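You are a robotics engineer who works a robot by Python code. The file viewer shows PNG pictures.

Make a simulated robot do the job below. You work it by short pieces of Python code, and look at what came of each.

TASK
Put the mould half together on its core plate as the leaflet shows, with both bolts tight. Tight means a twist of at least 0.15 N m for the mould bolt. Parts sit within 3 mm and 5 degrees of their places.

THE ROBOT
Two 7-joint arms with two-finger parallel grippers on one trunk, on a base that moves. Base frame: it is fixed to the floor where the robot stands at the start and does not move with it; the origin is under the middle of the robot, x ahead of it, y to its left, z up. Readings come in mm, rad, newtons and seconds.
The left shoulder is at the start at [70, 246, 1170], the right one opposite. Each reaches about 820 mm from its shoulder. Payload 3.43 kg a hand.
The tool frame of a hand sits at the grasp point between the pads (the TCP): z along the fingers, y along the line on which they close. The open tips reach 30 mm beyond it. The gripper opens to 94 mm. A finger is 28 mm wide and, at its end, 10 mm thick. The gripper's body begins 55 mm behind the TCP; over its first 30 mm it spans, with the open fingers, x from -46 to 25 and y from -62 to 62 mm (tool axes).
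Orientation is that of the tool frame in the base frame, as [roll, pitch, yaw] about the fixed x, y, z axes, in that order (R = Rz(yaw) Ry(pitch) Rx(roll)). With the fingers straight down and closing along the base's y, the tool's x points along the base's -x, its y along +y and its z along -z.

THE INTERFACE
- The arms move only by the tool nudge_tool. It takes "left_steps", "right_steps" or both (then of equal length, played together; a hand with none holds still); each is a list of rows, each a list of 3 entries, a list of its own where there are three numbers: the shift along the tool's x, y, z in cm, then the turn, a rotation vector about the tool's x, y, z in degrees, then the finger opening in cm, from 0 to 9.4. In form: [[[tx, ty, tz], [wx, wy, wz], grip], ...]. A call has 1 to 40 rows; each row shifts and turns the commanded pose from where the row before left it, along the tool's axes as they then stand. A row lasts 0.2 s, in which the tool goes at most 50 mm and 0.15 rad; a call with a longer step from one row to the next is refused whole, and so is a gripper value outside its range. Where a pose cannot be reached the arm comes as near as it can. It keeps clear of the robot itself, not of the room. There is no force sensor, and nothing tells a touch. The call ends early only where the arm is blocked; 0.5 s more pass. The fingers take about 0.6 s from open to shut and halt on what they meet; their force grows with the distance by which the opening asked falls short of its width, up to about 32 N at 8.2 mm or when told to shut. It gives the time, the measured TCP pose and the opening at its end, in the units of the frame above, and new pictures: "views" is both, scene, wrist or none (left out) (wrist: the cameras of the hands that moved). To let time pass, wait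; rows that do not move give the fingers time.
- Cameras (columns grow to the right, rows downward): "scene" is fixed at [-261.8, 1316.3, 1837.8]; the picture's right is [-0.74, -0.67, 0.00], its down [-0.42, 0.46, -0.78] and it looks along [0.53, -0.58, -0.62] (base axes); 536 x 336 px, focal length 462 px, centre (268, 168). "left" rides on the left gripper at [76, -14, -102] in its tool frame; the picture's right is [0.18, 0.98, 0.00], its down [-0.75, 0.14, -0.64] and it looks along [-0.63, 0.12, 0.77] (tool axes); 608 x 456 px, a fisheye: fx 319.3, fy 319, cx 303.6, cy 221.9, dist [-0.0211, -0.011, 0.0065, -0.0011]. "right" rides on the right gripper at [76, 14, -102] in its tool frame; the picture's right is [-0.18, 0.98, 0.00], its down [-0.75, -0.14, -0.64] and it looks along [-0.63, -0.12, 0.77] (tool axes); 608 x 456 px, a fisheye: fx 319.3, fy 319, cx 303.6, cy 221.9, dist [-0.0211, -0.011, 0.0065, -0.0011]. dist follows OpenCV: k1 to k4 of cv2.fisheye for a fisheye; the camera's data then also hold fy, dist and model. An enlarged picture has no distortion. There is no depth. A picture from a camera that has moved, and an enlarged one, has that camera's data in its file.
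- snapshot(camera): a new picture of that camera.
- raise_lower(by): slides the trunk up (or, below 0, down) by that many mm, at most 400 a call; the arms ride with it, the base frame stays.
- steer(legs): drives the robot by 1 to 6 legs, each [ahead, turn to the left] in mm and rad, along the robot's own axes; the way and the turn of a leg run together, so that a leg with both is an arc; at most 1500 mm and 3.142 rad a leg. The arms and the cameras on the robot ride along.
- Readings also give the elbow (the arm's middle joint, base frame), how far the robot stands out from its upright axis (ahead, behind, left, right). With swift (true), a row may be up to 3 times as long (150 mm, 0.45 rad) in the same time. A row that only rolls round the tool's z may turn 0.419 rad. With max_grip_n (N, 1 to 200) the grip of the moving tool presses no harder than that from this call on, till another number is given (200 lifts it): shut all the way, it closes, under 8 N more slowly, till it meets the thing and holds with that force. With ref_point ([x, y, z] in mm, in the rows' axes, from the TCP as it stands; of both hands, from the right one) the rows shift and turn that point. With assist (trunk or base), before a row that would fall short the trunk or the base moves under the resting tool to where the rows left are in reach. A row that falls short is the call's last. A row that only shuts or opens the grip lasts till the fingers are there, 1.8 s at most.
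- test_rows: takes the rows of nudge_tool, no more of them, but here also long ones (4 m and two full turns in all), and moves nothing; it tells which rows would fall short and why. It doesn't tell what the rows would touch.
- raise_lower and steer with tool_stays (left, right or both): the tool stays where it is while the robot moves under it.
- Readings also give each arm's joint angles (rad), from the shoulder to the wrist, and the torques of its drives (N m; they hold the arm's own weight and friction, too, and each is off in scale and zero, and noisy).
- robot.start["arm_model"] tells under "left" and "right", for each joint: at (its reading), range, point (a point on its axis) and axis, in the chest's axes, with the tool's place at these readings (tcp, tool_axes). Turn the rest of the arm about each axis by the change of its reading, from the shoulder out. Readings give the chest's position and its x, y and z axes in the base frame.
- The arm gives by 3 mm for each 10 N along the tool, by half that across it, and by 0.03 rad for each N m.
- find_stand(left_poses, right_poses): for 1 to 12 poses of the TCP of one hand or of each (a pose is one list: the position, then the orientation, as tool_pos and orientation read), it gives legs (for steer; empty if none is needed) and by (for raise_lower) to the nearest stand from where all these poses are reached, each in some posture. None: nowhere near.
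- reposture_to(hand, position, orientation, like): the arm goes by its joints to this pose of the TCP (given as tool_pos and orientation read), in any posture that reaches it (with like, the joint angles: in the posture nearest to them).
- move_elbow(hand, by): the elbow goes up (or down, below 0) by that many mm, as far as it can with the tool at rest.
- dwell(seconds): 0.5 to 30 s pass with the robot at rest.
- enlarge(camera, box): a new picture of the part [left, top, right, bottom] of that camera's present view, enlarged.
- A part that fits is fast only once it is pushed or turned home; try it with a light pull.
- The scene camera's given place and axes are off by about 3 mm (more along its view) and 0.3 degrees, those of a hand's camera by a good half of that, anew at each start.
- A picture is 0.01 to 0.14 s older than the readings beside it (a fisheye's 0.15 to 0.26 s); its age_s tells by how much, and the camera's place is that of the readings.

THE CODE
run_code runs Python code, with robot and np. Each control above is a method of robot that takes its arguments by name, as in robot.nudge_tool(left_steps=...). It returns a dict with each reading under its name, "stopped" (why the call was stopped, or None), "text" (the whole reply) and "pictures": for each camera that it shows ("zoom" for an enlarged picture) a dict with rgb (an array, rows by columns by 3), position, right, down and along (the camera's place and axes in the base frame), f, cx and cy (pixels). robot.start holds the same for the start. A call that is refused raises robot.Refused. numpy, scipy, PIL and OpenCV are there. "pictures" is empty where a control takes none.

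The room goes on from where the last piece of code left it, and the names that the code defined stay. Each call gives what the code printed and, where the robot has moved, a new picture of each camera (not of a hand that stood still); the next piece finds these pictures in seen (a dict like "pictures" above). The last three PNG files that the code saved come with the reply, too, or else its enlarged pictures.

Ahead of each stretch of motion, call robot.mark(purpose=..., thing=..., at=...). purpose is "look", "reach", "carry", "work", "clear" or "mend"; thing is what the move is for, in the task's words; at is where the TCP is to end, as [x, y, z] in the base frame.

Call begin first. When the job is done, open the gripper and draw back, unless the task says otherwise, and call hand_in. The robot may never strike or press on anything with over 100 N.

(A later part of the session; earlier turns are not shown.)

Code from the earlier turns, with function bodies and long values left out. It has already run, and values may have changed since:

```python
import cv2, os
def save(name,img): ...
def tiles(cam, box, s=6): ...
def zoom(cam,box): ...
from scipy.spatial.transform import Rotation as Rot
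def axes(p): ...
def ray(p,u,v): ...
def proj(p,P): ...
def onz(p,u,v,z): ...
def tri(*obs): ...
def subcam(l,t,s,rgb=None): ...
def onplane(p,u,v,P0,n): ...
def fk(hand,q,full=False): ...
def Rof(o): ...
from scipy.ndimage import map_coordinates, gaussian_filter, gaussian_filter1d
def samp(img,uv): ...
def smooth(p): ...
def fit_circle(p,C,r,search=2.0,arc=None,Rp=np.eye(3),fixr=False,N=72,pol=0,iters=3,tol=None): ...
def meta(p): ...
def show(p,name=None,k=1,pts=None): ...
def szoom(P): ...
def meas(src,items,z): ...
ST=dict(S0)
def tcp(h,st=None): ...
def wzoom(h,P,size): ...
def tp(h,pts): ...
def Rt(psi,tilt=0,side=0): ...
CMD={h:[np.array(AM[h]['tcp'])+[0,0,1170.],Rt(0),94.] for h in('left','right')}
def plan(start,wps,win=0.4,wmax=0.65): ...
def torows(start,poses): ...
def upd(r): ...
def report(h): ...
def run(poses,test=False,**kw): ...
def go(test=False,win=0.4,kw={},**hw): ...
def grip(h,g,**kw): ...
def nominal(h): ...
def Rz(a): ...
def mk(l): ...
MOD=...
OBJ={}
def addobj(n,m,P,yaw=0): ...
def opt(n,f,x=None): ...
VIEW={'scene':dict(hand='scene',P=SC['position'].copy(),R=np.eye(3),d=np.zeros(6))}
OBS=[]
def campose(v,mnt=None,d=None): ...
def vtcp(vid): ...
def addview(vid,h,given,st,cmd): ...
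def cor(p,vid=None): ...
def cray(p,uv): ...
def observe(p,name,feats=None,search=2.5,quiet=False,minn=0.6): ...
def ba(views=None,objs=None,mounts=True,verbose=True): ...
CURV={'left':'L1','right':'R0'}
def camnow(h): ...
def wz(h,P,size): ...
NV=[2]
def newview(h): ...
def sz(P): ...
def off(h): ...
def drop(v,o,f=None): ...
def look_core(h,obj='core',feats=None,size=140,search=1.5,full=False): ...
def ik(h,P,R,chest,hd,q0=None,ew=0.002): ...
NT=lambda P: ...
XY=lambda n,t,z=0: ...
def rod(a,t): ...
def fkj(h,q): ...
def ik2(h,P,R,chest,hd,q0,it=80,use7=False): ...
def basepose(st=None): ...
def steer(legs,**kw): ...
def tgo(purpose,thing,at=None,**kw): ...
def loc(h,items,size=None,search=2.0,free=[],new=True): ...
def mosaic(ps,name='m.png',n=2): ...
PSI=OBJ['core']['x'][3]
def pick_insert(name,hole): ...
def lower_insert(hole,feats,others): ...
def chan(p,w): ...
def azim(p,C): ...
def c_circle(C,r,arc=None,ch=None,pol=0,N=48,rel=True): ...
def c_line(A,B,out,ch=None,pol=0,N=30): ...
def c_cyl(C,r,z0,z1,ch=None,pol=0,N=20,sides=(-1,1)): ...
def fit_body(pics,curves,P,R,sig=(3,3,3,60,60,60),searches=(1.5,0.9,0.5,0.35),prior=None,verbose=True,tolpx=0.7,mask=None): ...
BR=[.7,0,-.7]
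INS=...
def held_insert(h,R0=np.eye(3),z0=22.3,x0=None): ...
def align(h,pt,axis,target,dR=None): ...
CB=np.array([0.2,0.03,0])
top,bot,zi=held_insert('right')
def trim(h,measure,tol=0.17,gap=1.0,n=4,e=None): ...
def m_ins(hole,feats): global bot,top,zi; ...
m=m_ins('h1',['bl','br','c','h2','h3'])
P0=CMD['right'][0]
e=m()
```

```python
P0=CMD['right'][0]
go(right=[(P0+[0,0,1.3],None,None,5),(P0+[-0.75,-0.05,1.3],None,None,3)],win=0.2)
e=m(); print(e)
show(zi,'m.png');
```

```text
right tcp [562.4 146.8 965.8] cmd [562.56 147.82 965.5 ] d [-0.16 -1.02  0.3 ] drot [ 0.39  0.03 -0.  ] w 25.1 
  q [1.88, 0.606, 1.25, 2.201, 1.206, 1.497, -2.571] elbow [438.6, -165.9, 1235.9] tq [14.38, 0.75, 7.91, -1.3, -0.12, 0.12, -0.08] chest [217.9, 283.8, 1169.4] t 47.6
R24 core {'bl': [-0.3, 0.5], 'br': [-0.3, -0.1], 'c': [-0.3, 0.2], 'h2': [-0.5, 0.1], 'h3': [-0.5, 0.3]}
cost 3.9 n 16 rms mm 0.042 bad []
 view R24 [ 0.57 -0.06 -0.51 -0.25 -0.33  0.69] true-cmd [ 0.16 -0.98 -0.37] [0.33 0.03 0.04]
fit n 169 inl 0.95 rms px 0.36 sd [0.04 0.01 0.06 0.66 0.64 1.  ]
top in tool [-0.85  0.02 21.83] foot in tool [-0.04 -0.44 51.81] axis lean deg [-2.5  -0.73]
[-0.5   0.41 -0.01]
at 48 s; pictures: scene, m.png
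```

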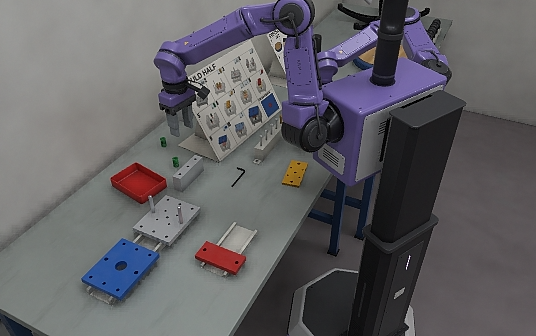

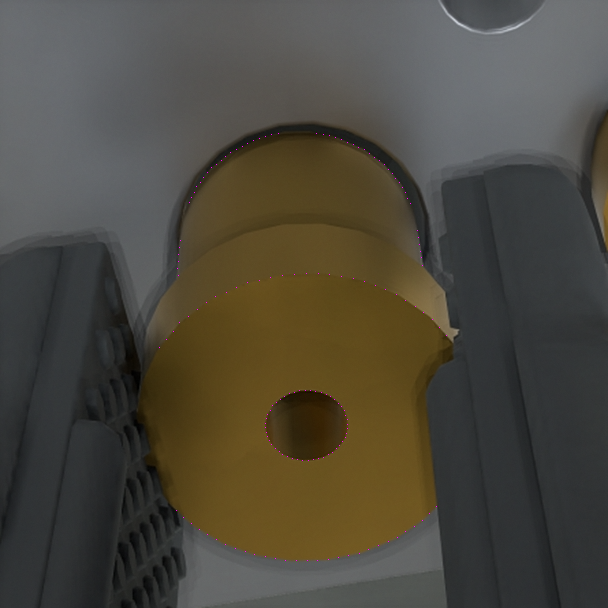

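```python
P0=CMD['right'][0]; d=Rz(PSI)@[-2.2,0.9,0]
go(right=[(P0+d,None,None,4),(P0+d+[0,0,-2.8],None,None,5)],win=0.2)
e=m(); print(e)
show(zi,'m.png');
```

```text
right tcp [561.  147.8 962.1] cmd [560.19 147.99 962.7 ] d [ 0.81 -0.19 -0.6 ] drot [ 0.21 -0.15  0.04] w 24.4 
  q [1.876, 0.602, 1.246, 2.206, 1.196, 1.494, -2.559] elbow [437.1, -163.7, 1236.2] tq [13.05, -0.93, 7.44, -0.49, 0.15, -0.09, 0.02] chest [218.3, 283.9, 1169.5] t 49.2
R25 core {'bl': [-0.3, -0.7], 'br': [-0.7, 0.7], 'c': [-0.5, 0.0], 'h2': [-0.5, 0.3], 'h3': [-0.3, -0.1]}
cost 10.6 n 16 rms mm 0.063 bad []
 view R25 [-0.03 -0.3   1.38  0.19  0.43  0.22] true-cmd [ 0.61 -0.75  0.92] [ 0.18 -0.03  0.05]
fit n 164 inl 0.85 rms px 0.53 sd [0.05 0.01 0.07 1.35 0.82 1.  ]
top in tool [-1.48 -0.13 23.25] foot in tool [-2.46 -0.73 53.23] axis lean deg [-5.89 -1.39]
[-1.11 -0.37  2.74]
at 49 s; pictures: scene, m.png
```

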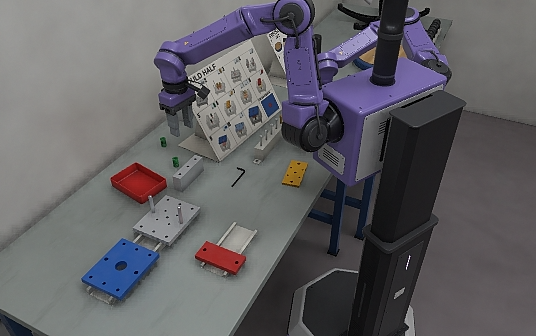

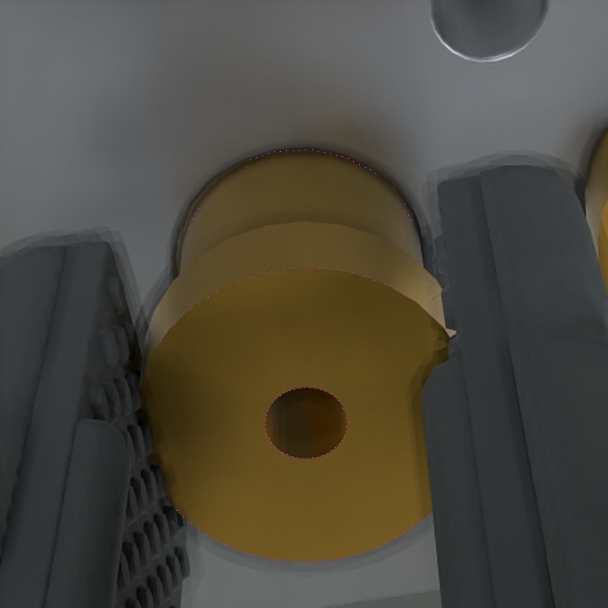

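```python
def top_only(h,z0):
    P,R=vtcp(CURV[h]); zi=wz(h,P+R@[0,0,38],50); q=fit_circle(zi,P+R@[0,0,z0],3.27,search=2.6); return q['C'],zi
top,zi=top_only('right',21.85); e=opt('core','h1')+CB+[0,0,8]-top; print(e)
P0=CMD['right'][0]
go(right=[(P0+e*[.9,.9,0]+[0,0,-1.5],None,None,5),(P0+e*[.9,.9,0]+[0,0,-6],None,None,10)],win=0.2)
loc('right',[('core',['bl','br','c','h2','h3'])],search=1.5); top,zi=top_only('right',21.85); e=opt('core','h1')+CB+[0,0,8]-top; print(e)
if off('right')[2]<2.0:
    P0=CMD['right'][0]; go(right=[(P0+e*[.5,.5,1]+[0,0,1.0],None,None,25)])
    loc('right',[('core',['bl','br','c','h2','h3'])],search=1.5); top,zi=top_only('right',21.85); e=opt('core','h1')+CB+[0,0,8]-top; print(e)
show(zi,'m.png');
```

```text
[  3.02   0.55 -20.38]
right tcp [560.7 148.  958.7] cmd [562.91 148.48 956.7 ] d [-2.21 -0.48  2.  ] drot [0.1  0.17 0.04] w 24.4 
  q [1.868, 0.595, 1.239, 2.197, 1.194, 1.487, -2.56] elbow [441.1, -163.3, 1234.0] tq [13.42, 0.14, 7.64, -2.43, -0.64, -0.67, -0.08] chest [218.0, 282.7, 1169.9] t 50.6
R26 core {'bl': [-0.0, -0.8], 'br': [-0.5, 0.5], 'c': [-0.3, -0.1], 'h2': [-0.3, 0.2], 'h3': [-0.0, -0.2]}
cost 9.1 n 16 rms mm 0.063 bad []
 view R26 [-0.21 -0.16  1.26  0.2   0.45  0.44] true-cmd [-1.49 -1.08  2.89] [0.09 0.21 0.03]
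[  2.47   0.4  -16.35]
at 51 s; pictures: scene, right, m.png
```

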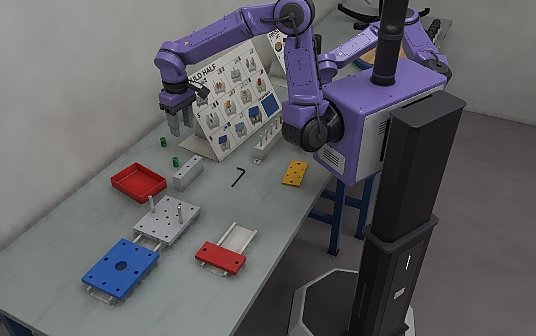

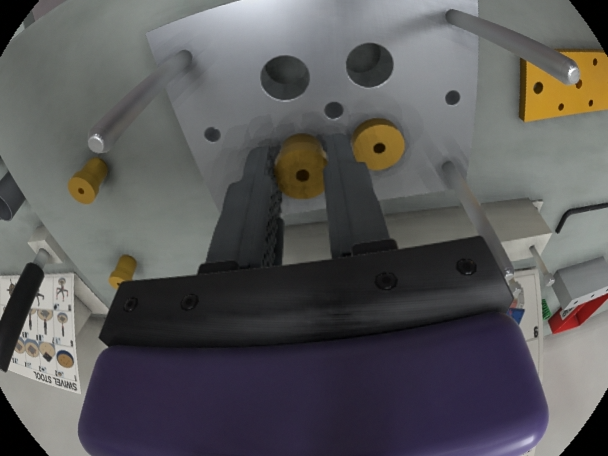

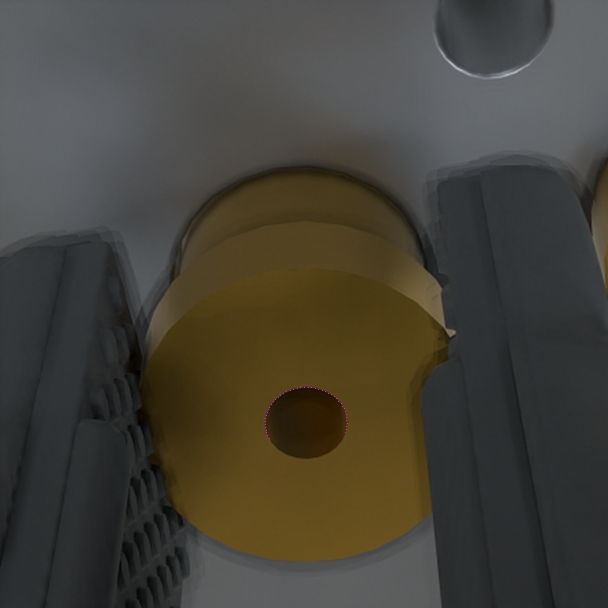

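```python
zi['ov']=[]
INS2=INS[:3]+[c_cyl((0,0),10.9,-22,-17,ch=BR,pol=-1,N=8)]
Rg=Rot.from_rotvec(np.radians([1.3,-5.6,0])).as_matrix()
Pb,Rb=fit_body([zi],INS2,top,Rg,sig=(2,2,0.3,60,60,1)); print(np.degrees(Rb[:2,2]),Pb-opt('core','h1'))
mouth=opt('core','h1')+CB-[0,0,2.8]; ax=top-mouth; print(np.degrees(ax[:2]/ax[2]))
ax=(ax/np.linalg.norm(ax)+Rb[:,2])/2
Pn,Rn=align('right',mouth,ax,mouth-[0,0,1.0])
Pn=Pn+off('right')-np.array([0,-1.2,0.3]); print(Pn-CMD['right'][0])
go(right=[(Pn,Rn,None,5,0.8),(Pn-[0,0,4],None,None,10)],win=0.2)
loc('right',[('core',['bl','br','c','h2','h3'])],search=1.5); top,zi=top_only('right',21.85); e=opt('core','h1')+CB+[0,0,8]-top; print(e)
show(zi,'m.png');
```

```text
fit n 108 inl 0.98 rms px 0.26 sd [0.12 0.02 0.18 2.85 3.48 1.03]
[-4.33 -1.12] [-2.05 -0.33 24.23]
[-5.22 -0.85]
[2.59 0.97 1.8 ]
right tcp [566.3 148.4 954.8] cmd [565.5  149.44 954.5 ] d [ 0.8  -1.04  0.3 ] drot [-0.08  0.21  0.22] w 24.4 
  q [1.857, 0.553, 1.236, 2.119, 1.265, 1.531, -2.637] elbow [449.1, -151.4, 1236.0] tq [13.86, -0.23, 8.02, -1.46, -0.07, -0.14, -0.03] chest [218.4, 282.9, 1169.8] t 52.4
R27 core {'bl': [-0.1, -0.9], 'br': [-0.4, 0.5], 'c': [-0.3, -0.2], 'h2': [-0.2, 0.1], 'h3': [-0.0, -0.3]}
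cost 9.3 n 16 rms mm 0.064 bad []
 view R27 [-0.14 -0.05  1.3   0.35  0.5  -0.06] true-cmd [ 0.18 -1.05  1.29] [-0.03  0.22  0.18]
[ -0.06  -0.19 -12.5 ]
at 52 s; pictures: scene, right, m.png
```

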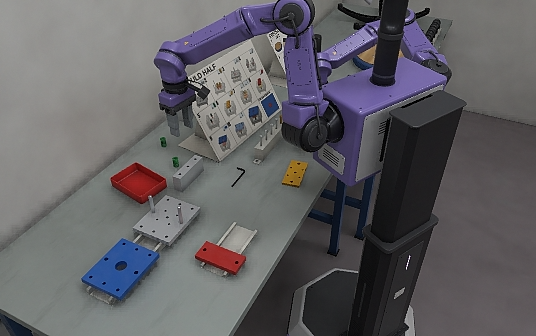

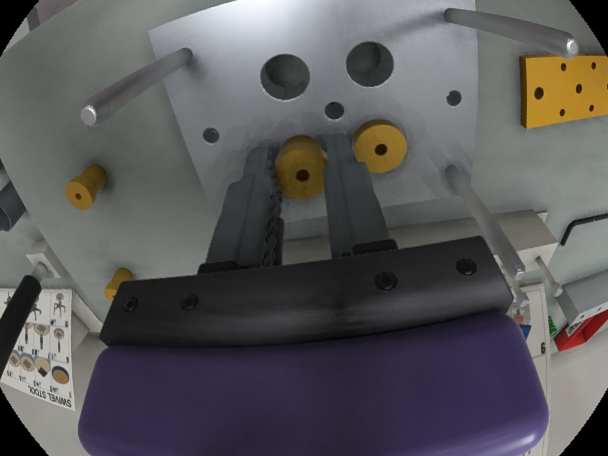

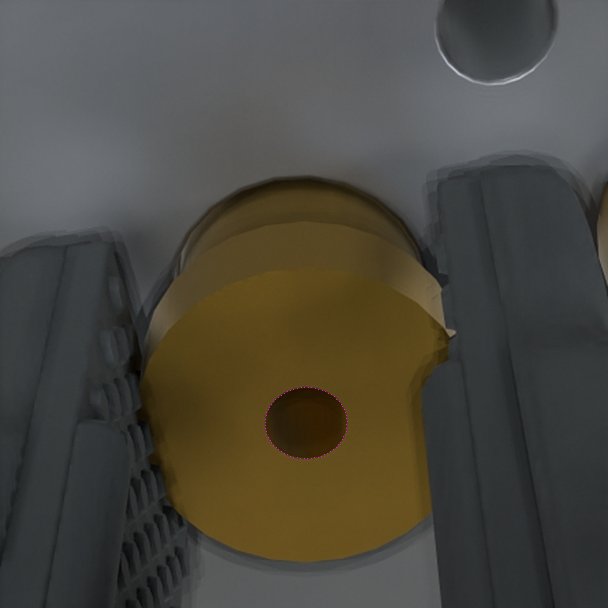

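```python
P0=CMD['right'][0]
robot.mark(purpose='carry',thing='core insert',at=(P0-[0,0,12]).tolist())
go(right=[(P0+[0,-0.1,-12],None,None,25)])
loc('right',[('core',['bl','br','c','h2','h3'])],search=1.5); top,zi=top_only('right',21.85); e=opt('core','h1')+CB+[0,0,8]-top; print(e)
assert e[2]>-2
OFFR=np.array([0.1,-1.2,0.4])
def release_to(h,nxt,thing,w_open=30,rise=125):
    P0=CMD[h][0]
    tgo('clear',thing,**{h:[(None,None,w_open,50,0.4),(None,None,w_open,50,0.2),(P0+[0,0,14],None,w_open,60)]+[(P0+[0,0,rise],None,40,200)]+nxt})
B=opt('insB','c')-OFFR
release_to('right',[(B+[-12,45,175],Rt(0),42,230),(B+[0,0,110],Rt(-5),42,200),(B+[0,0,55],None,42,120),(B+[0,0,47],None,42,30)],'core insert',rise=110)
ims=loc('right',['insB',('core',['br','c','h2','h3'])],free=['insB']); mosaic(ims)
```

```text
right tcp [565.2 148.4 945.3] cmd [565.5  149.34 942.5 ] d [-0.3  -0.94  2.8 ] drot [-0.05 -0.08  0.05] w 24.4 
  q [1.841, 0.546, 1.22, 2.117, 1.246, 1.51, -2.623] elbow [451.1, -153.6, 1227.9] tq [12.42, -0.87, 5.97, -0.82, -0.09, -0.4, 0.04] chest [217.7, 283.0, 1170.0] t 53.5
R28 core {'bl': [-0.3, -0.5], 'br': [-0.5, 0.2], 'c': [-0.5, -0.1], 'h2': [-0.5, 0.1], 'h3': [-0.3, -0.2]}
cost 4.3 n 16 rms mm 0.056 bad []
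 view R28 [ 0.24 -0.05  0.72  0.41  0.3   0.22] true-cmd [-0.05 -1.06  2.67] [-0.03 -0.05  0.12]
[ 0.05 -0.08 -1.88]
17 rows: every row is in reach
right tcp [623.8 -15.3 937.4] cmd [622.81 -14.97 938.12] d [ 0.99 -0.33 -0.72] drot [-0.15  0.01  0.33] w 41.1 
  q [1.862, 0.904, 1.114, 1.967, 1.199, 1.543, -2.731] elbow [373.6, -222.3, 1215.9] tq [14.68, -1.8, 7.97, -0.81, 0.03, -0.15, 0.0] chest [219.1, 284.4, 1171.1] t 57.4
R29 insB {'c': [-0.1, 0.8]}
  miss core h2 (0.54, np.float64(11.26))
R29 core {'br': [-0.2, 0.8]}
cost 3.1 n 26 rms mm 0.03 bad []
 view R29 [ 0.11 -0.8   0.06 -0.33 -0.01 -0.19] true-cmd [ 0.84 -1.08 -0.4 ] [-0.13  0.03  0.32]
 obj insB [622.91 -16.17 891.53   0.  ]
at 57 s; pictures: scene, right, m.png
```

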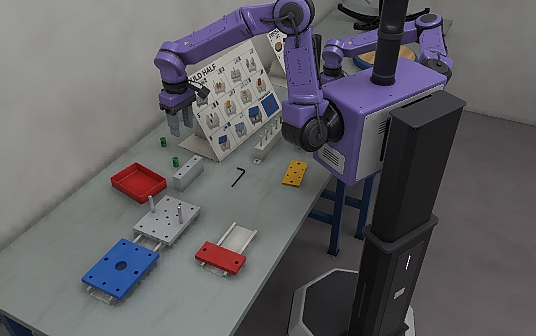

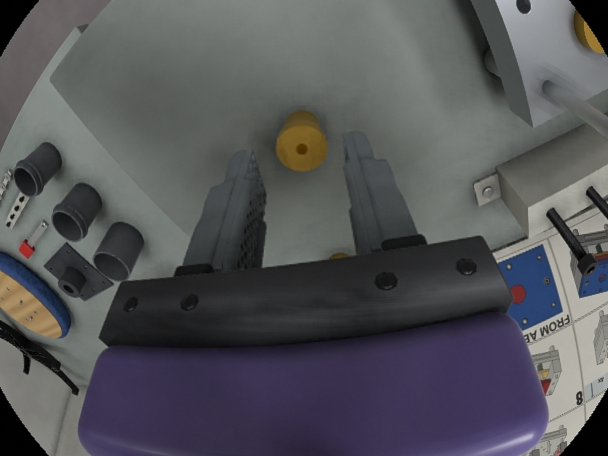

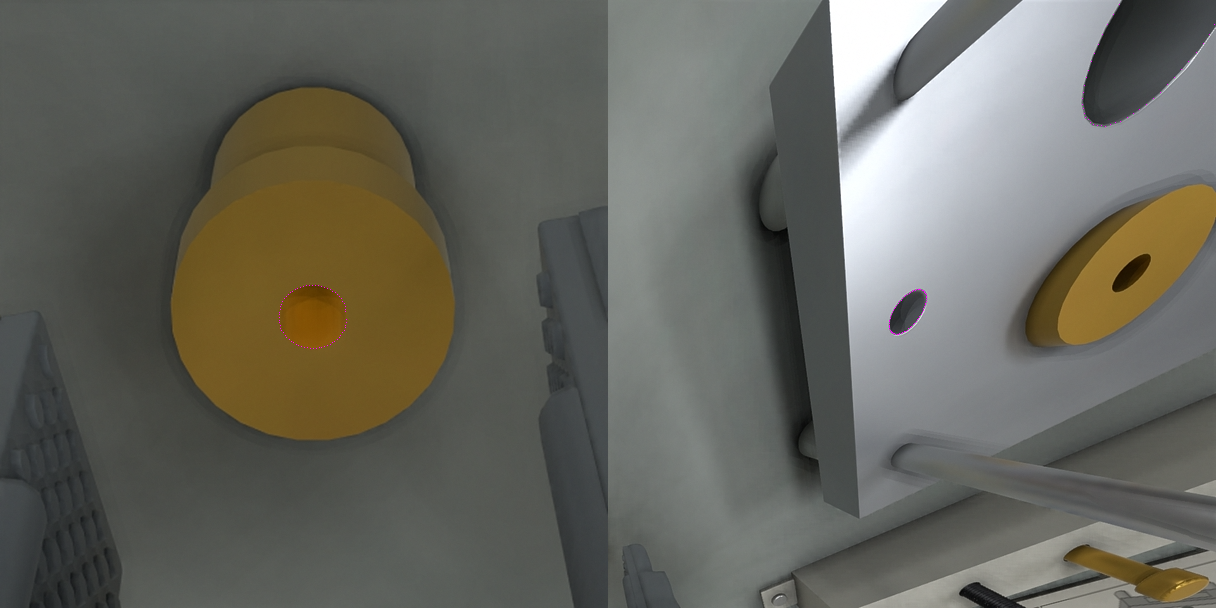

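```python
def pick_insert(name,hole):
    h='right'; A=opt(name,'c'); o=off(h); tgt=A+[0,0,22.6]-o
    robot.mark(purpose='reach',thing='core insert',at=tgt.tolist())
    go(right=[(tgt+[0,0,12],None,38,60),(tgt,None,35,40),(None,None,18,50,0.4),(None,None,18,50,0.3)])
    assert 23<ST['right_width']<28
    Rh=Rt(PSI,0,-8); foot=opt('core',MOD['core'][hole][0]+[0,-2.2,3.8]); hov=foot-Rh@[0,0,52.6]-OFFR
    P0=CMD[h][0]; u=(hov-P0)*[1,1,0]; u/=np.linalg.norm(u); ey=Rz(PSI)[:,1]
    tgo('carry','core insert',at=hov-[0,0,25],right=[(P0+[0,0,40],None,None,150),([P0[0]+u[0]*25,P0[1]+u[1]*25,1068],Rt(4),None,230),(np.r_[(hov-ey*10)[:2],1070],Rt(PSI,0,-4),None,200),(hov-ey*5+[0,0,65],Rt(PSI,0,-6),None,150),(hov-ey*1.5+[0,0,8],Rh,None,120),(hov,None,None,25)])
pick_insert('insB','h3')
addobj('i1','insert',opt('core',(21,-20,8)))
ims=loc('right',[('core',['bl','br','c','h2'])],search=1.5)
Rl=Rot.from_rotvec(np.radians(-8)*Rz(PSI)[:,0]).as_matrix()
top,bot,zi=held_insert('right',Rl,22.6); print('foot in core frame',Rz(-PSI)@(bot-opt('core','h3')-CB))
mosaic(ims+[zi])
```

```text
right tcp [622.9 -14.4 914.1] cmd [622.07 -15.09 914.53] d [ 0.83  0.69 -0.43] drot [-0.2   0.08 -0.13] w 25.0 
  q [1.819, 0.894, 1.096, 1.957, 1.18, 1.494, -2.697] elbow [379.9, -220.8, 1204.3] tq [14.65, -1.04, 8.14, -0.72, -0.07, -0.12, -0.05] chest [219.0, 284.5, 1171.1] t 59.6
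16 rows: every row is in reach
right tcp [511.1 177.2 969.3] cmd [511.4  179.52 968.93] d [-0.3  -2.32  0.37] drot [ 0.29  0.04 -0.22] w 24.4 
  q [1.958, 0.391, 1.25, 2.258, 1.227, 1.609, -2.377] elbow [466.3, -110.7, 1265.3] tq [12.51, 0.57, 7.14, -1.94, -0.08, 0.03, -0.04] chest [219.1, 284.4, 1171.1] t 63.3
R30 core {'bl': [-0.0, -0.0], 'br': [-0.6, 0.6], 'c': [-0.8, 0.3], 'h2': [-0.4, 0.4]}
cost 6.6 n 14 rms mm 0.147 bad []
 view R30 [-0.1  -0.14  0.64 -0.82 -0.3   0.75] true-cmd [-0.3  -1.48  0.76] [ 0.29  0.01 -0.18]
fit n 163 inl 0.98 rms px 0.31 sd [0.05 0.01 0.07 0.62 0.67 1.  ]
top in tool [-0.4  -0.05 22.16] foot in tool [-0.33 -0.03 52.16] axis lean deg [-2.31  7.29]
foot in core frame [-0.29 -2.02  4.57]
at 63 s; pictures: scene, right, m.png
```

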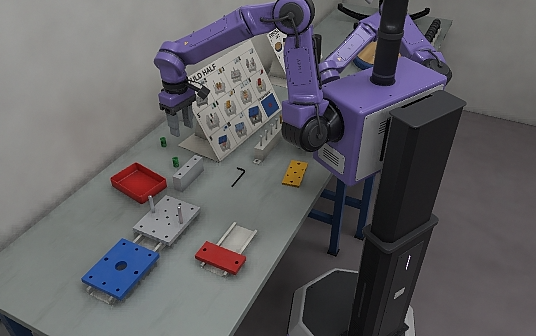

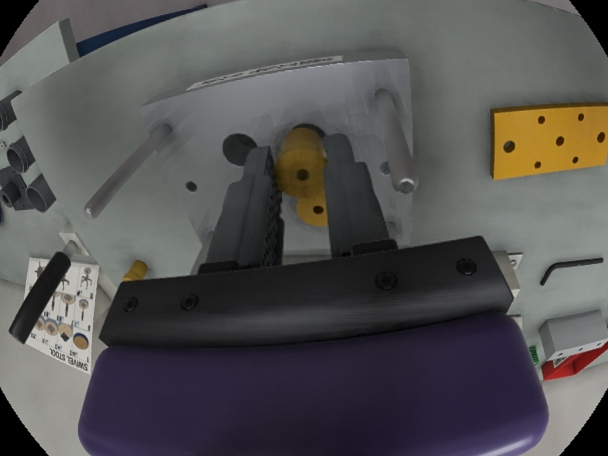

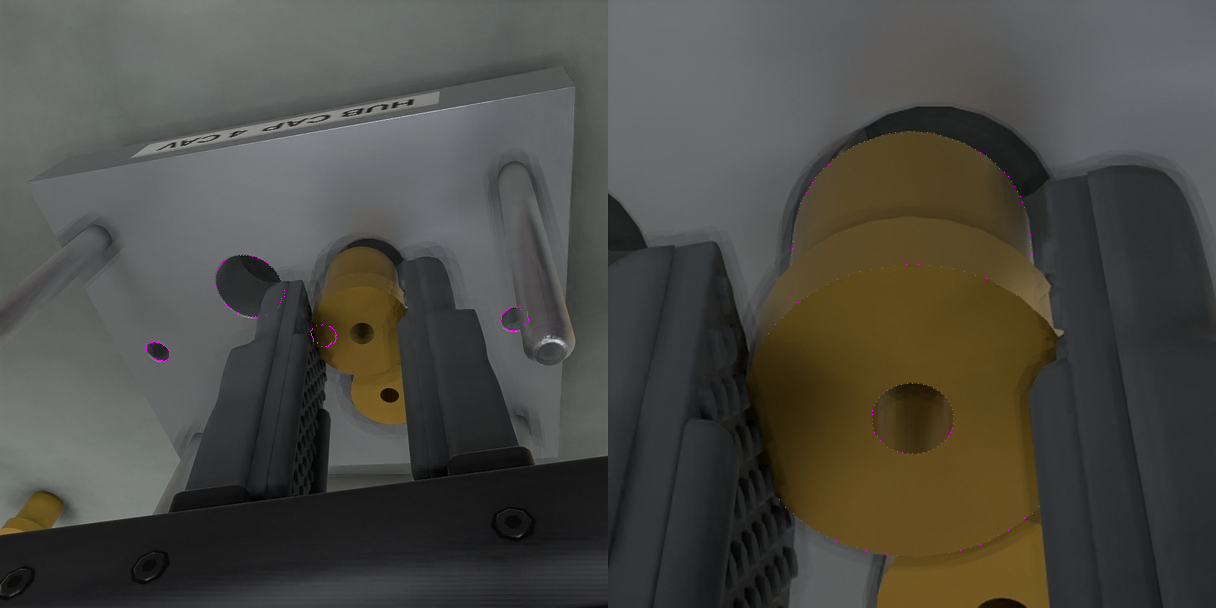

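```python
import inspect
GMIN=[0.25]
_fc=fit_circle
def edge_strength(p,C,r):
    a=np.linspace(0,2*np.pi,48,endpoint=False); D=np.stack([np.cos(a),np.sin(a),0*a],1); px=np.linalg.norm(C-p['position'])/p['f']
    v=samp(smooth(p),proj(p,C+D[:,None,:]*(r+px*np.array([-2.5,2.5]))[None,:,None])); return np.linalg.norm(v[:,1]-v[:,0],axis=1)
def observe(p,name,feats=None,search=2.5,quiet=False,minn=0.6):
    cor(p); o=OBJ[name]; H_,W_=p['rgb'].shape[:2]; res={}; miss=[]
    for f in feats or MOD[o['m']]:
        C=opt(name,f); r=MOD[o['m']][f][1]; u,v=proj(p,C)
        if not(0<u<W_ and 0<v<H_): continue
        q=fit_circle(p,C,r,search=search)
        if q is None or q['n']<minn or abs(q['r']/r-1)>0.13 or (edge_strength(p,q['C'],q['r'])>7).mean()<0.7:
            if q is not None: p['ov'].pop()
            miss.append(f); continue
        OBS.append(dict(v=p['vid'],o=name,f=f,d=cray(p,q['uv']),s=max(0.3/p['f'],0.00012)/q['n']**2*(2 if o['m']=='core' else 1),ra=q['r']/np.linalg.norm(q['C']-p['position']))); res[f]=q
    if not quiet: print(p['vid'],name,{f:(q['C']-opt(name,f))[:2].round(1).tolist() for f,q in res.items()},'miss',miss)
    return res
drop('R30','core',['c','bl'])
ims=loc('right',['i0','yellow'],search=1.5,new=False)
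top,bot,zi=held_insert('right',Rl,22.4); F=Rz(-PSI)@(bot-opt('core','h3')-CB); print('foot in core frame',F)
def tilt_in(hole):
    h='right'; H0=opt('core',hole)+CB+[0,0,0.3]; Rc=Rz(PSI); ax=top-bot; rv=np.cross(ax/np.linalg.norm(ax),[0,0,1.])
    def at(F,k,v,T=0): 
        Pn,Rn=align(h,bot,None,H0+Rc@np.array(F,float),Rot.from_rotvec(rv*k).as_matrix()); return (Pn,Rn,None,v,T)
    go(right=[at((0,-1.5,0.3),0,10),at((0,0.3,-0.6),0,6),at((0,1.2,-1.1),0.1,5),at((0,0.9,-3.2),1,8,0.8),at((0,0.2,-6),1,10)],win=0.2)
tilt_in('h3')
ims=loc('right',[('core',['br','h2']),'i0','yellow'],search=1.5)
top,zi=top_only('right',22.16); e=opt('core','h3')+CB+[0,0,8]-top; print(e); show(zi,'m.png');
```

```text
R30 i0 {'c': [0.0, 0.4]} miss []
R30 yellow {'c': [0.4, 0.2], 'pf': [0.3, 0.2], 'pn': [0.4, 0.2], 'h0': [0.4, 0.2], 'h1': [0.3, 0.2], 'h2': [0.4, 0.2], 'h3': [0.4, 0.2]} miss []
cost 16.2 n 26 rms mm 0.094 bad []
 view R30 [ 0.09 -0.72  0.47  1.04  0.92  3.13] true-cmd [-0.11 -2.05  0.59] [ 0.39  0.08 -0.05]
fit n 164 inl 0.98 rms px 0.28 sd [0.05 0.01 0.07 0.61 0.66 1.  ]
top in tool [-0.4  -0.05 22.15] foot in tool [-0.32 -0.03 52.15] axis lean deg [-2.27  7.19]
foot in core frame [-0.3  -2.51  4.39]
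right tcp [511.8 175.2 966. ] cmd [512.89 175.67 959.3 ] d [-1.09 -0.47  6.7 ] drot [-0.09 -0.17  0.19] w 24.4 
  q [1.89, 0.501, 1.272, 2.276, 1.239, 1.541, -2.428] elbow [453.5, -140.3, 1245.3] tq [8.29, -0.72, 3.33, -0.62, -0.16, -0.7, -0.06] chest [218.7, 284.6, 1170.6] t 65.7
R31 core {'h2': [-1.3, 0.8]} miss ['br']
R31 i0 {'c': [-1.6, 0.6]} miss []
R31 yellow {'c': [-0.4, 0.2], 'pf': [-0.6, 0.1], 'pn': [-0.3, 0.3], 'h0': [-0.5, 0.1], 'h1': [-0.4, 0.1], 'h2': [-0.3, 0.2], 'h3': [-0.4, 0.2]} miss []
cost 18.5 n 24 rms mm 0.129 bad []
 view R31 [ 0.73 -0.8   1.1  -1.15 -0.27  2.11] true-cmd [ 0.28 -1.49  5.52] [-0.25 -0.16  0.22]
[ -0.38  -0.51 -21.22]
at 66 s; pictures: scene, right, m.png
```

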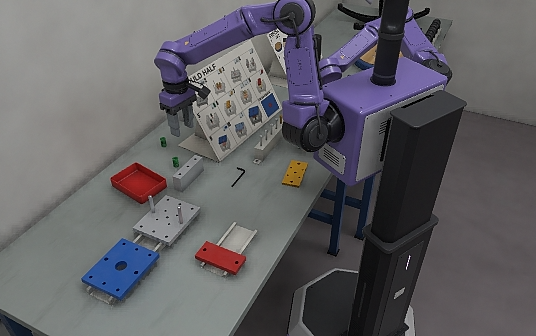

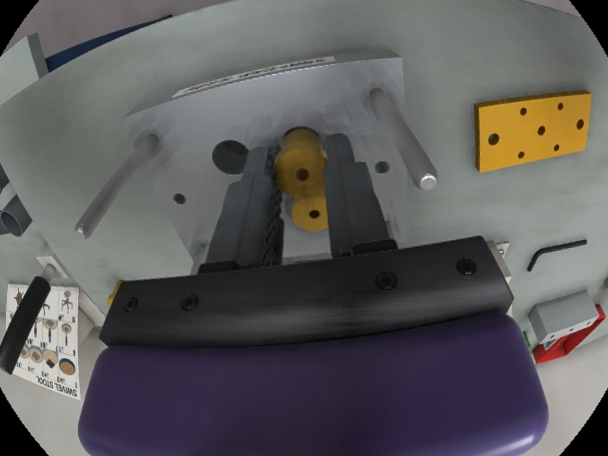

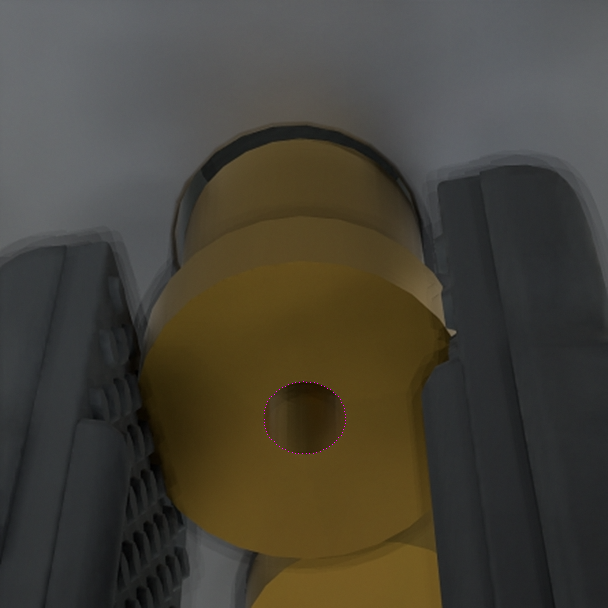

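```python
drop('R31','core');drop('R31','i0');drop('R30','core');drop('R30','i0')
ims=loc('right',['spA'],search=2,new=False)
pc=wz('right',opt('core','c'),175); ph=wz('right',opt('core','h3'),42)
for f in['h2','br','bl']:
    p=wz('right',opt('core',f),42); C=opt('core',f); q=fit_circle(p,C,MOD['core'][f][1]+.3,search=2); print(f,q['C']-C,q['r'],q['n'])
p=wz('right',opt('i0','c'),42); q=fit_circle(p,opt('i0','c'),3.27,search=2); print('i0',q['C']-opt('i0','c'),q['r'])
C=opt('core','h3'); az=azim(ph,C); q=fit_circle(chan(ph,[0,0,1]),C,11.65,arc=(az-85,az+75),search=1.2,pol=1,fixr=True); print('h3',q['C']-C,q['n'],q['rms'])
top,bot,zi=held_insert('right',np.eye(3),22.16); print(bot-q['C'])
mosaic([pc,ph,zi],n=3)
```

```text
R31 spA {'c': [1.6, 3.8], 'f': [1.4, 3.0]} miss ['n']
cost 2.8 n 24 rms mm 0.076 bad []
 view R31 [ 0.34  0.02  0.03 -1.02  0.53 -0.76] true-cmd [-0.1  -0.67  4.45] [-0.24 -0.12  0.05]
h2 [-1.04  0.78  0.  ] 11.040432566247368 0.6388888888888888
br [-1.5   1.26  0.  ] 4.317751609015004 0.8888888888888888
bl [-0.6  -0.21  0.  ] 4.374207649390747 0.7916666666666666
i0 [-1.31  0.51  0.  ] 3.2287694382900396
h3 [-0.16  0.29  0.  ] 0.75 0.05873813836995329
fit n 163 inl 0.97 rms px 0.35 sd [0.04 0.01 0.07 0.69 0.63 1.  ]
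top in tool [-0.31 -0.04 22.09] foot in tool [-1.   -0.26 52.08] axis lean deg [-1.75  0.64]
[ 1.21  0.73 -1.76]
at 66 s; pictures: m.png
```

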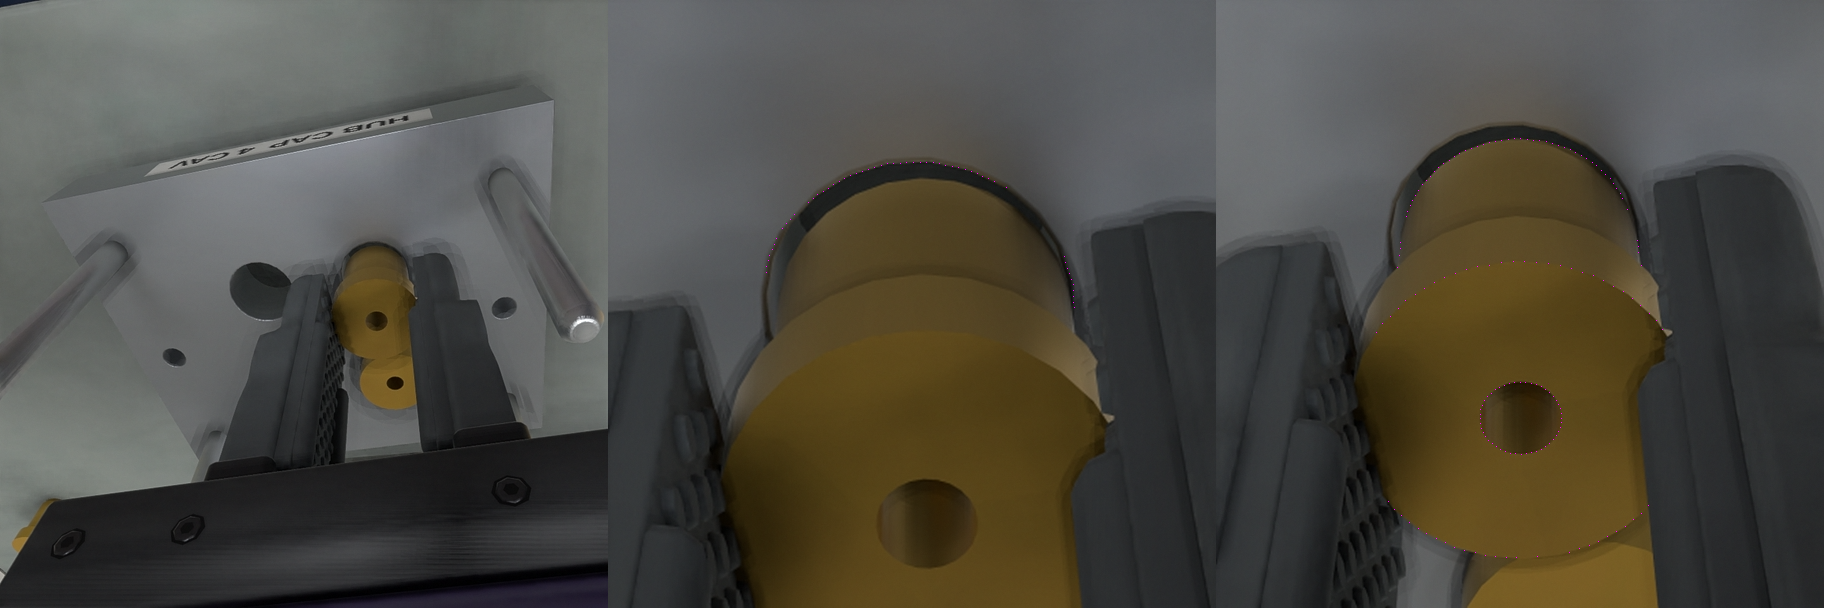

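```python
drop('R31','spA');drop('R31','yellow')
loc('right',[('core',['h2','br','bl'])],size=130,search=2.2,new=False); loc('right',['i0'],search=1.5,new=False)
def objpose(n): return OBJ[n]['x'][:3].copy(),Rz(OBJ[n]['x'][3])
def probe_line(p,P,R,A,B,out,se=3,N=40):
    """offset (along out, in the object's frame) of the strongest edges near a line"""
    A,B,out=map(lambda v:np.array(v,float),(A,B,out)); s=np.arange(-se,se,0.04)
    X=A+np.linspace(0,1,N)[:,None,None]*(B-A)+s[None,:,None]*out
    g=np.median(np.linalg.norm(gaussian_filter1d(samp(smooth(p),proj(p,P+X@R.T)),3,axis=1,order=1),axis=2),0)
    pk=[(round(s[i],2),round(float(g[i]),2)) for i in range(1,len(s)-1) if g[i]>g[i-1] and g[i]>=g[i+1] and g[i]>g.max()*0.25]
    return [(float(a),b) for a,b in pk]
cor(pc); pc['ov']=[]; Pc,Rc=objpose('core')
print('near',probe_line(pc,Pc,Rc,(-62.5,-70,0),(-62.5,70,0),(-1,0,0)))
print('left',probe_line(pc,Pc,Rc,(-55,78,0),(0,78,0),(0,1,0)))
print('right',probe_line(pc,Pc,Rc,(-55,-78,0),(40,-78,0),(0,-1,0)))
print('far',probe_line(pc,Pc,Rc,(62.5,-30,0),(62.5,50,0),(1,0,0)))
pins=[wz('right',opt('core',(-44,s*63,40)),95) for s in(-1,1)]
for p,s in zip(pins,(-1,1)):
    C=np.array([-44,s*63,0.]); cl=Rc.T@(p['position']-Pc); d=(cl-C)[:2]; d/=np.linalg.norm(d); o=np.array([-d[1],d[0],0])
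    for z0,z1 in((8,30),(50,72)): print(s,z0,probe_line(p,Pc,Rc,C+[0,0,z0],C+[0,0,z1],o,se=6))
mosaic(pins)
```

```text
R31 core {'h2': [-1.0, 0.7], 'br': [-1.5, 1.3], 'bl': [-0.6, -0.2]} miss []
cost 13.8 n 12 rms mm 0.131 bad []
 view R31 [ 0.3  -0.42  1.44 -1.17 -0.71  0.51] true-cmd [-0.14 -1.11  5.86] [-0.25 -0.19  0.12]
R31 i0 {'c': [-0.1, 0.3]} miss []
cost 20.9 n 14 rms mm 0.209 bad []
 view R31 [ 0.57 -0.73  1.25 -0.55 -0.79  0.08] true-cmd [ 0.13 -1.42  5.67] [-0.21 -0.19  0.1 ]
near [(0.24, 4.54), (1.72, 3.84), (2.16, 1.31)]
left [(-1.44, 0.3), (-1.08, 0.85), (-0.92, 0.92), (-0.56, 0.75), (-0.36, 0.35), (2.32, 0.3), (2.44, 0.3), (2.68, 0.24)]
right [(-0.4, 0.46)]
far [(-1.0, 0.14), (-0.48, 0.28), (-0.08, 0.32), (0.68, 0.42)]
-1 8 [(-4.36, 0.47), (-4.16, 0.61), (-4.0, 0.7), (-2.56, 0.53), (-1.84, 0.19), (-0.92, 0.24), (-0.76, 0.26), (-0.24, 0.23), (0.0, 0.19), (1.92, 0.57), (3.32, 0.21), (3.84, 0.71)]
-1 50 [(-3.0, 3.11), (-2.0, 0.96), (-0.36, 0.94), (1.84, 0.98), (3.96, 3.54)]
1 8 [(-5.16, 0.99), (-4.0, 1.26), (-3.36, 1.08), (-3.16, 0.77), (-2.64, 0.73), (4.68, 1.71), (5.8, 0.9)]
1 50 [(-2.36, 2.57), (-0.8, 1.07), (2.44, 1.28), (2.6, 1.21), (2.8, 1.15), (2.96, 1.1), (3.56, 2.25), (4.84, 3.58)]
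at 66 s; pictures: m.png
```

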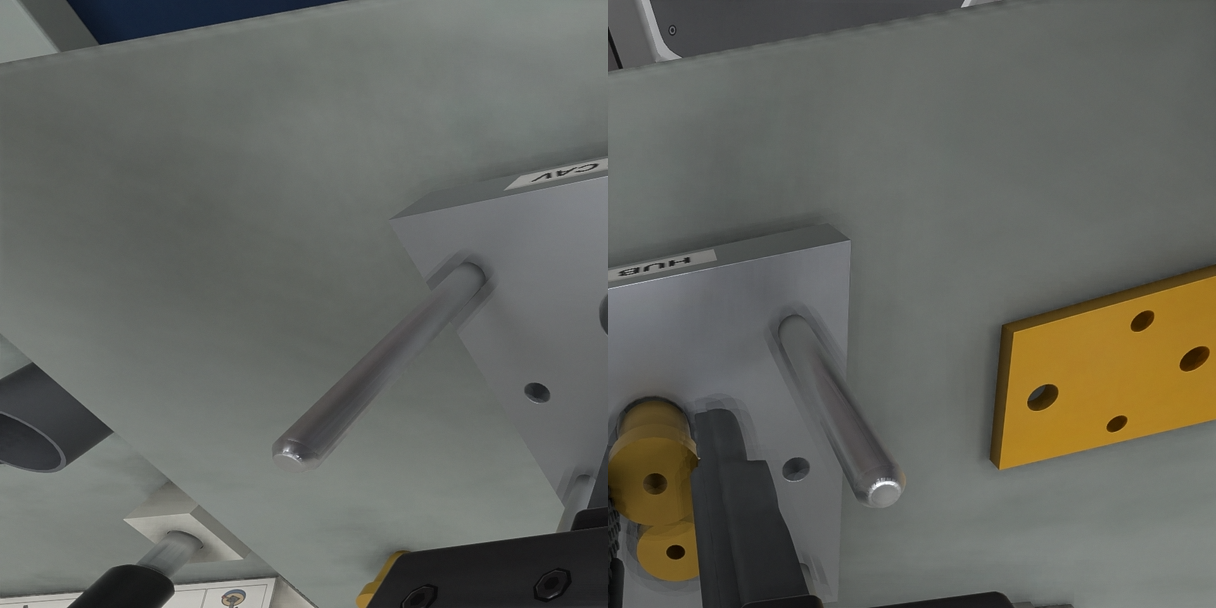

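```python
LOOSE=np.array([3,3,3,1.5,1.5,3.])
def newview(h):
    s=robot.snapshot(camera=h)['pictures'][h]; vid=h[0].upper()+str(NV[0]); NV[0]+=1
    addview(vid,h,s,ST,CMD[h]); CURV[h]=vid; v=VIEW[vid]; v['P']=(v['raw']['cam'][0]+v['raw']['read'][0])/2; v['sig']=LOOSE; return vid
def resid(vid):
    cp,A=campose(VIEW[vid]); out=[]
    for o in OBS:
        if o['v']==vid:
            W=opt(o['o'],o['f']); d=A.T@o['d']; out.append((o['o'],o['f'],(cp+d*(W[2]-cp[2])/d[2]-W)[:2].round(2).tolist()))
    print(out)
VIEW['R31']['sig']=LOOSE; drop('R31','core');drop('R31','i0')
for it in range(2):
    drop('R31','core');drop('R31','i0')
    for f in['h2','br','bl']: observe(wz('right',opt('core',f),42),'core',[f],search=1.3)
    observe(wz('right',opt('i0','c'),42),'i0',search=1.3)
    ba(views=['R31'],objs=[],mounts=False); resid('R31')
cor(ph);C=opt('core','h3'); az=azim(ph,C); q=fit_circle(chan(ph,[0,0,1]),C,11.65,arc=(az-85,az+75),search=1.2,pol=1,fixr=True); print('h3',q['C']-C,q['n'],q['rms'])
top,bot,zi=held_insert('right',np.eye(3),22.16); print(bot-q['C'],bot-C)
```

```text
R31 core {'h2': [-0.1, -0.2]} miss []
R31 core {'br': [-0.2, 0.0]} miss []
R31 core {'bl': [0.3, -0.5]} miss []
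R31 i0 {'c': [-0.0, 0.0]} miss []
cost 23.6 n 14 rms mm 0.218 bad [('R31', 'core', 'bl', [-0.51, 0.13])]
 view R31 [ 0.48 -0.84  1.47 -0.06 -0.14  1.87] true-cmd [ 0.03 -1.52  5.89] [-0.18 -0.15  0.2 ]
[('core', 'h2', [-0.06, -0.31]), ('core', 'br', [-0.03, -0.01]), ('core', 'bl', [0.25, -0.47]), ('i0', 'c', [-0.01, 0.02])]
R31 core {'h2': [0.2, -0.3]} miss []
R31 core {'br': [-0.0, 0.0]} miss []
R31 core {'bl': [0.2, -0.5]} miss []
R31 i0 {'c': [-0.0, 0.0]} miss []
cost 24.7 n 14 rms mm 0.208 bad [('R31', 'core', 'bl', [-0.42, 0.1])]
 view R31 [ 0.26 -0.88  1.7   0.48 -0.31  1.61] true-cmd [-0.18 -1.57  6.12] [-0.15 -0.16  0.19]
[('core', 'h2', [0.13, -0.38]), ('core', 'br', [-0.08, -0.06]), ('core', 'bl', [0.2, -0.39]), ('i0', 'c', [-0.01, 0.03])]
h3 [ 0.46 -0.35  0.  ] 0.8194444444444444 0.06834732910188135
fit n 163 inl 0.98 rms px 0.34 sd [0.04 0.01 0.07 0.69 0.64 1.  ]
top in tool [-0.31 -0.04 22.09] foot in tool [-1.   -0.27 52.08] axis lean deg [-1.81  0.56]
[ 0.56  0.54 -0.09] [ 1.02  0.19 -0.09]
at 66 s; pictures: 285_zoom.png, 286_zoom.png, 287_zoom.png
```

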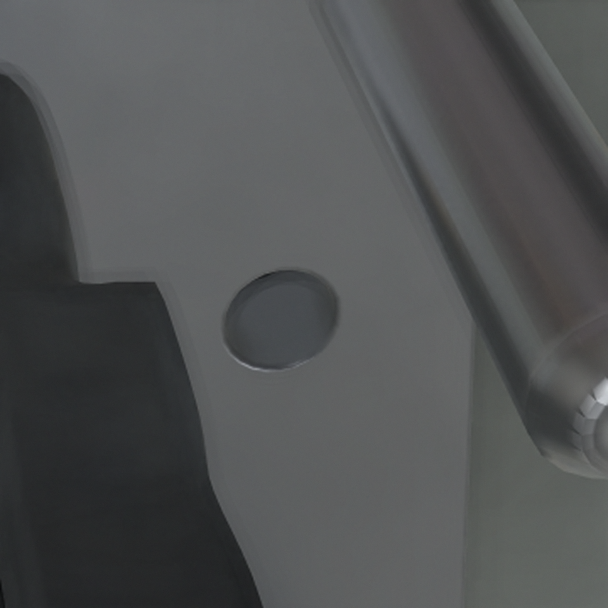

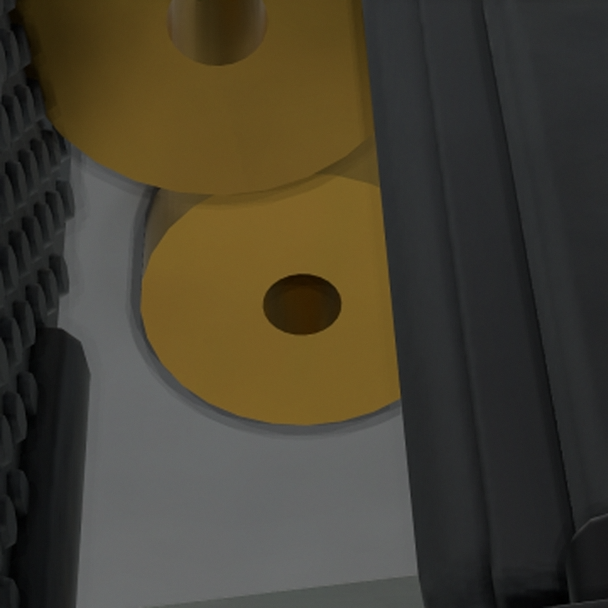

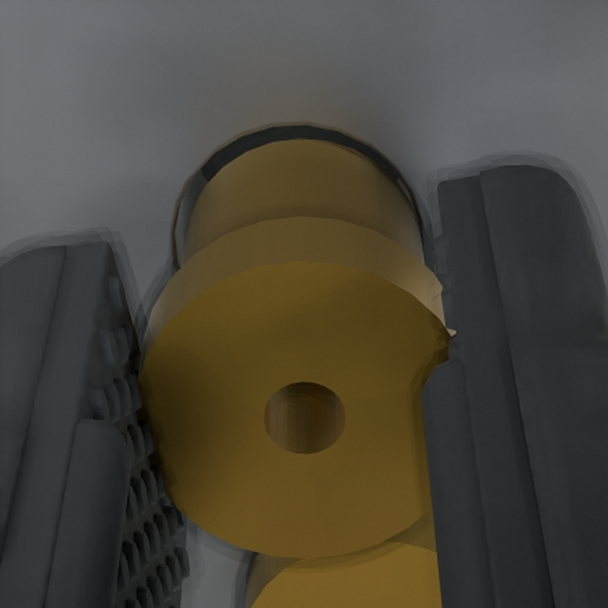

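```python
robot.mark(purpose='mend',thing='core insert',at=(CMD['right'][0]-[0,0,15]).tolist())
OFFR=np.array([0.1,-1.45,0.4])
def pose_for(h,top,bot,F,lean,H0,free):
    """command that puts the foot at H0+F (core axes) with the axis leaning by lean degrees about the core's y"""
    Rc=Rz(PSI); want=Rc@np.array([np.sin(np.radians(lean)),0,np.cos(np.radians(lean))]); ax=(top-bot)/np.linalg.norm(top-bot)
    dR=Rot.from_rotvec(np.cross(ax,want)).as_matrix(); Pt,_=vtcp(CURV[h])
    return H0+Rc@np.array(F,float)+dR@(Pt-bot)-free,dR@CMD[h][1]
H3=q['C'].copy()
A=lambda F,lean,v,T=0:(*pose_for('right',top,bot,F,lean,H3,OFFR),None,v,T)
go(right=[A((0.8,0.3,1.2),-1.8,12),A((1.2,0,1.2),-7.5,8,0.6),A((1.2,0,0.3),-7.5,5),A((-0.9,0,-0.5),-7.5,4),A((-0.9,0,-2.2),-7.5,5)],win=0.2)
MOD['core']['bl']=(MOD['core']['bl'][0],4.45);MOD['core']['br']=(MOD['core']['br'][0],4.45);MOD['core']['c']=(MOD['core']['c'][0],4.7)
for k in range(4): MOD['core']['h%d'%k]=(MOD['core']['h%d'%k][0],11.4)
def loc_core(h,feats,search=1.6):
    newview(h); ps=[wz(h,opt('core',f),42) for f in feats]
    for se in(search+0.6,1.2):
        drop(CURV[h],'core')
        for p,f in zip(ps,feats): p['ov']=[]; observe(p,'core',[f],search=se,quiet=True,minn=0.5)
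        ba(views=[CURV[h]],objs=[],mounts=False,verbose=se==1.2)
    resid(CURV[h]); return ps
ps=loc_core('right',['h2','br','bl'])
top,zi=top_only('right',22.1); print(top-opt('core','h3')-CB); show(zi,'m.png');
```

```text
right tcp [505.7 171.8 966.3] cmd [506.4  172.09 962.52] d [-0.7  -0.29  3.78] drot [ 0.21 -0.14  0.12] w 24.4 
  q [1.895, 0.572, 1.265, 2.379, 1.145, 1.471, -2.335] elbow [440.5, -158.8, 1244.5] tq [9.77, -0.29, 4.44, -0.51, 0.32, 0.0, -0.1] chest [219.1, 283.4, 1170.1] t 68.4
cost 1.7 n 12 rms mm 0.05 bad []
 view R32 [ 0.52 -0.23 -0.65 -0.29  0.14  0.41] true-cmd [ 0.31 -0.52  3.01] [ 0.23 -0.12  0.07]
[('core', 'h2', [-0.12, -0.03]), ('core', 'br', [0.06, 0.02]), ('core', 'bl', [0.03, 0.01])]
[-3.71 -0.7  30.12]
at 68 s; pictures: scene, right, m.png
```

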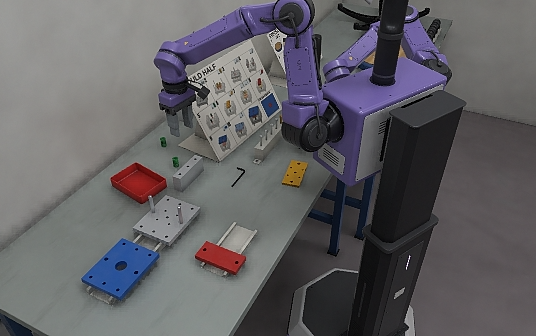

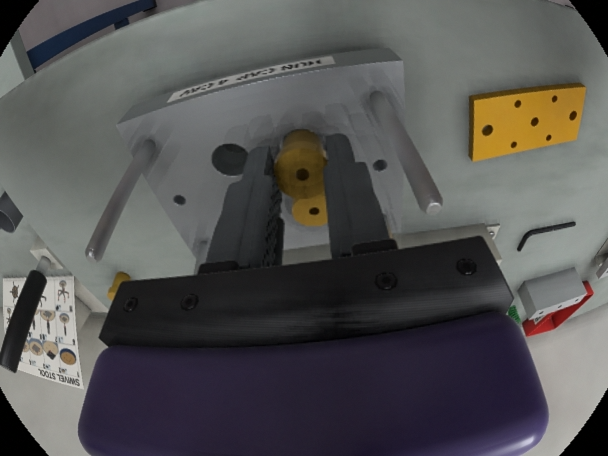

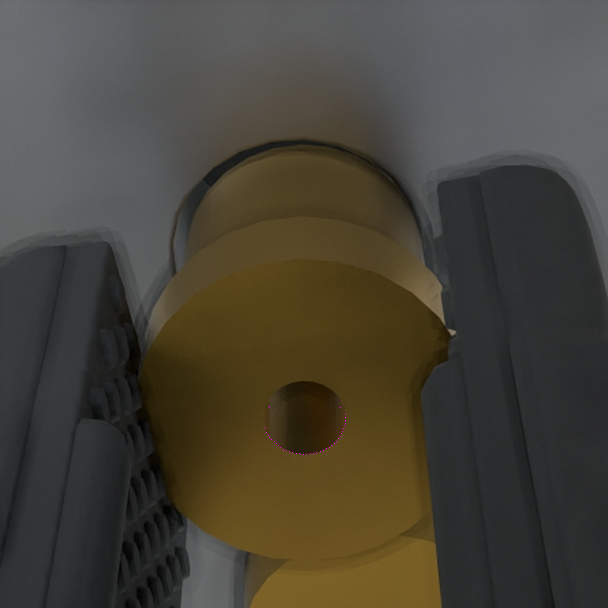

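```python
ph=wz('right',opt('core','h3'),34); C=opt('core','h3'); az=azim(ph,C); q=fit_circle(chan(ph,[0,0,1]),C,11.65,arc=(az-85,az+75),search=1.2,pol=1,fixr=True); print('h3',q['C']-C,q['n'],q['rms'])
Rg=Rot.from_rotvec(np.radians(-8)*Rz(PSI)[:,1]).as_matrix()
top,bot,zi=held_insert('right',Rg,22.1); print(Rz(-PSI)@(bot-q['C']),Rz(-PSI)@(bot-C))
save('m.png',np.hstack([cv2.resize(ph['rgb'],None,fx=1.5,fy=1.5,interpolation=cv2.INTER_CUBIC),cv2.resize(show(zi),None,fx=1.5,fy=1.5)]))
```

```text
h3 [0.2  0.16 0.  ] 0.9027777777777778 0.06310772200220237
fit n 156 inl 0.96 rms px 0.38 sd [0.05 0.01 0.07 0.71 0.65 0.99]
top in tool [-0.22 -0.02 22.  ] foot in tool [-1.65 -0.3  51.96] axis lean deg [-8.38 -3.07]
[0.36 0.56 0.61] [0.61 0.65 0.61]
at 68 s; pictures: m.png
```

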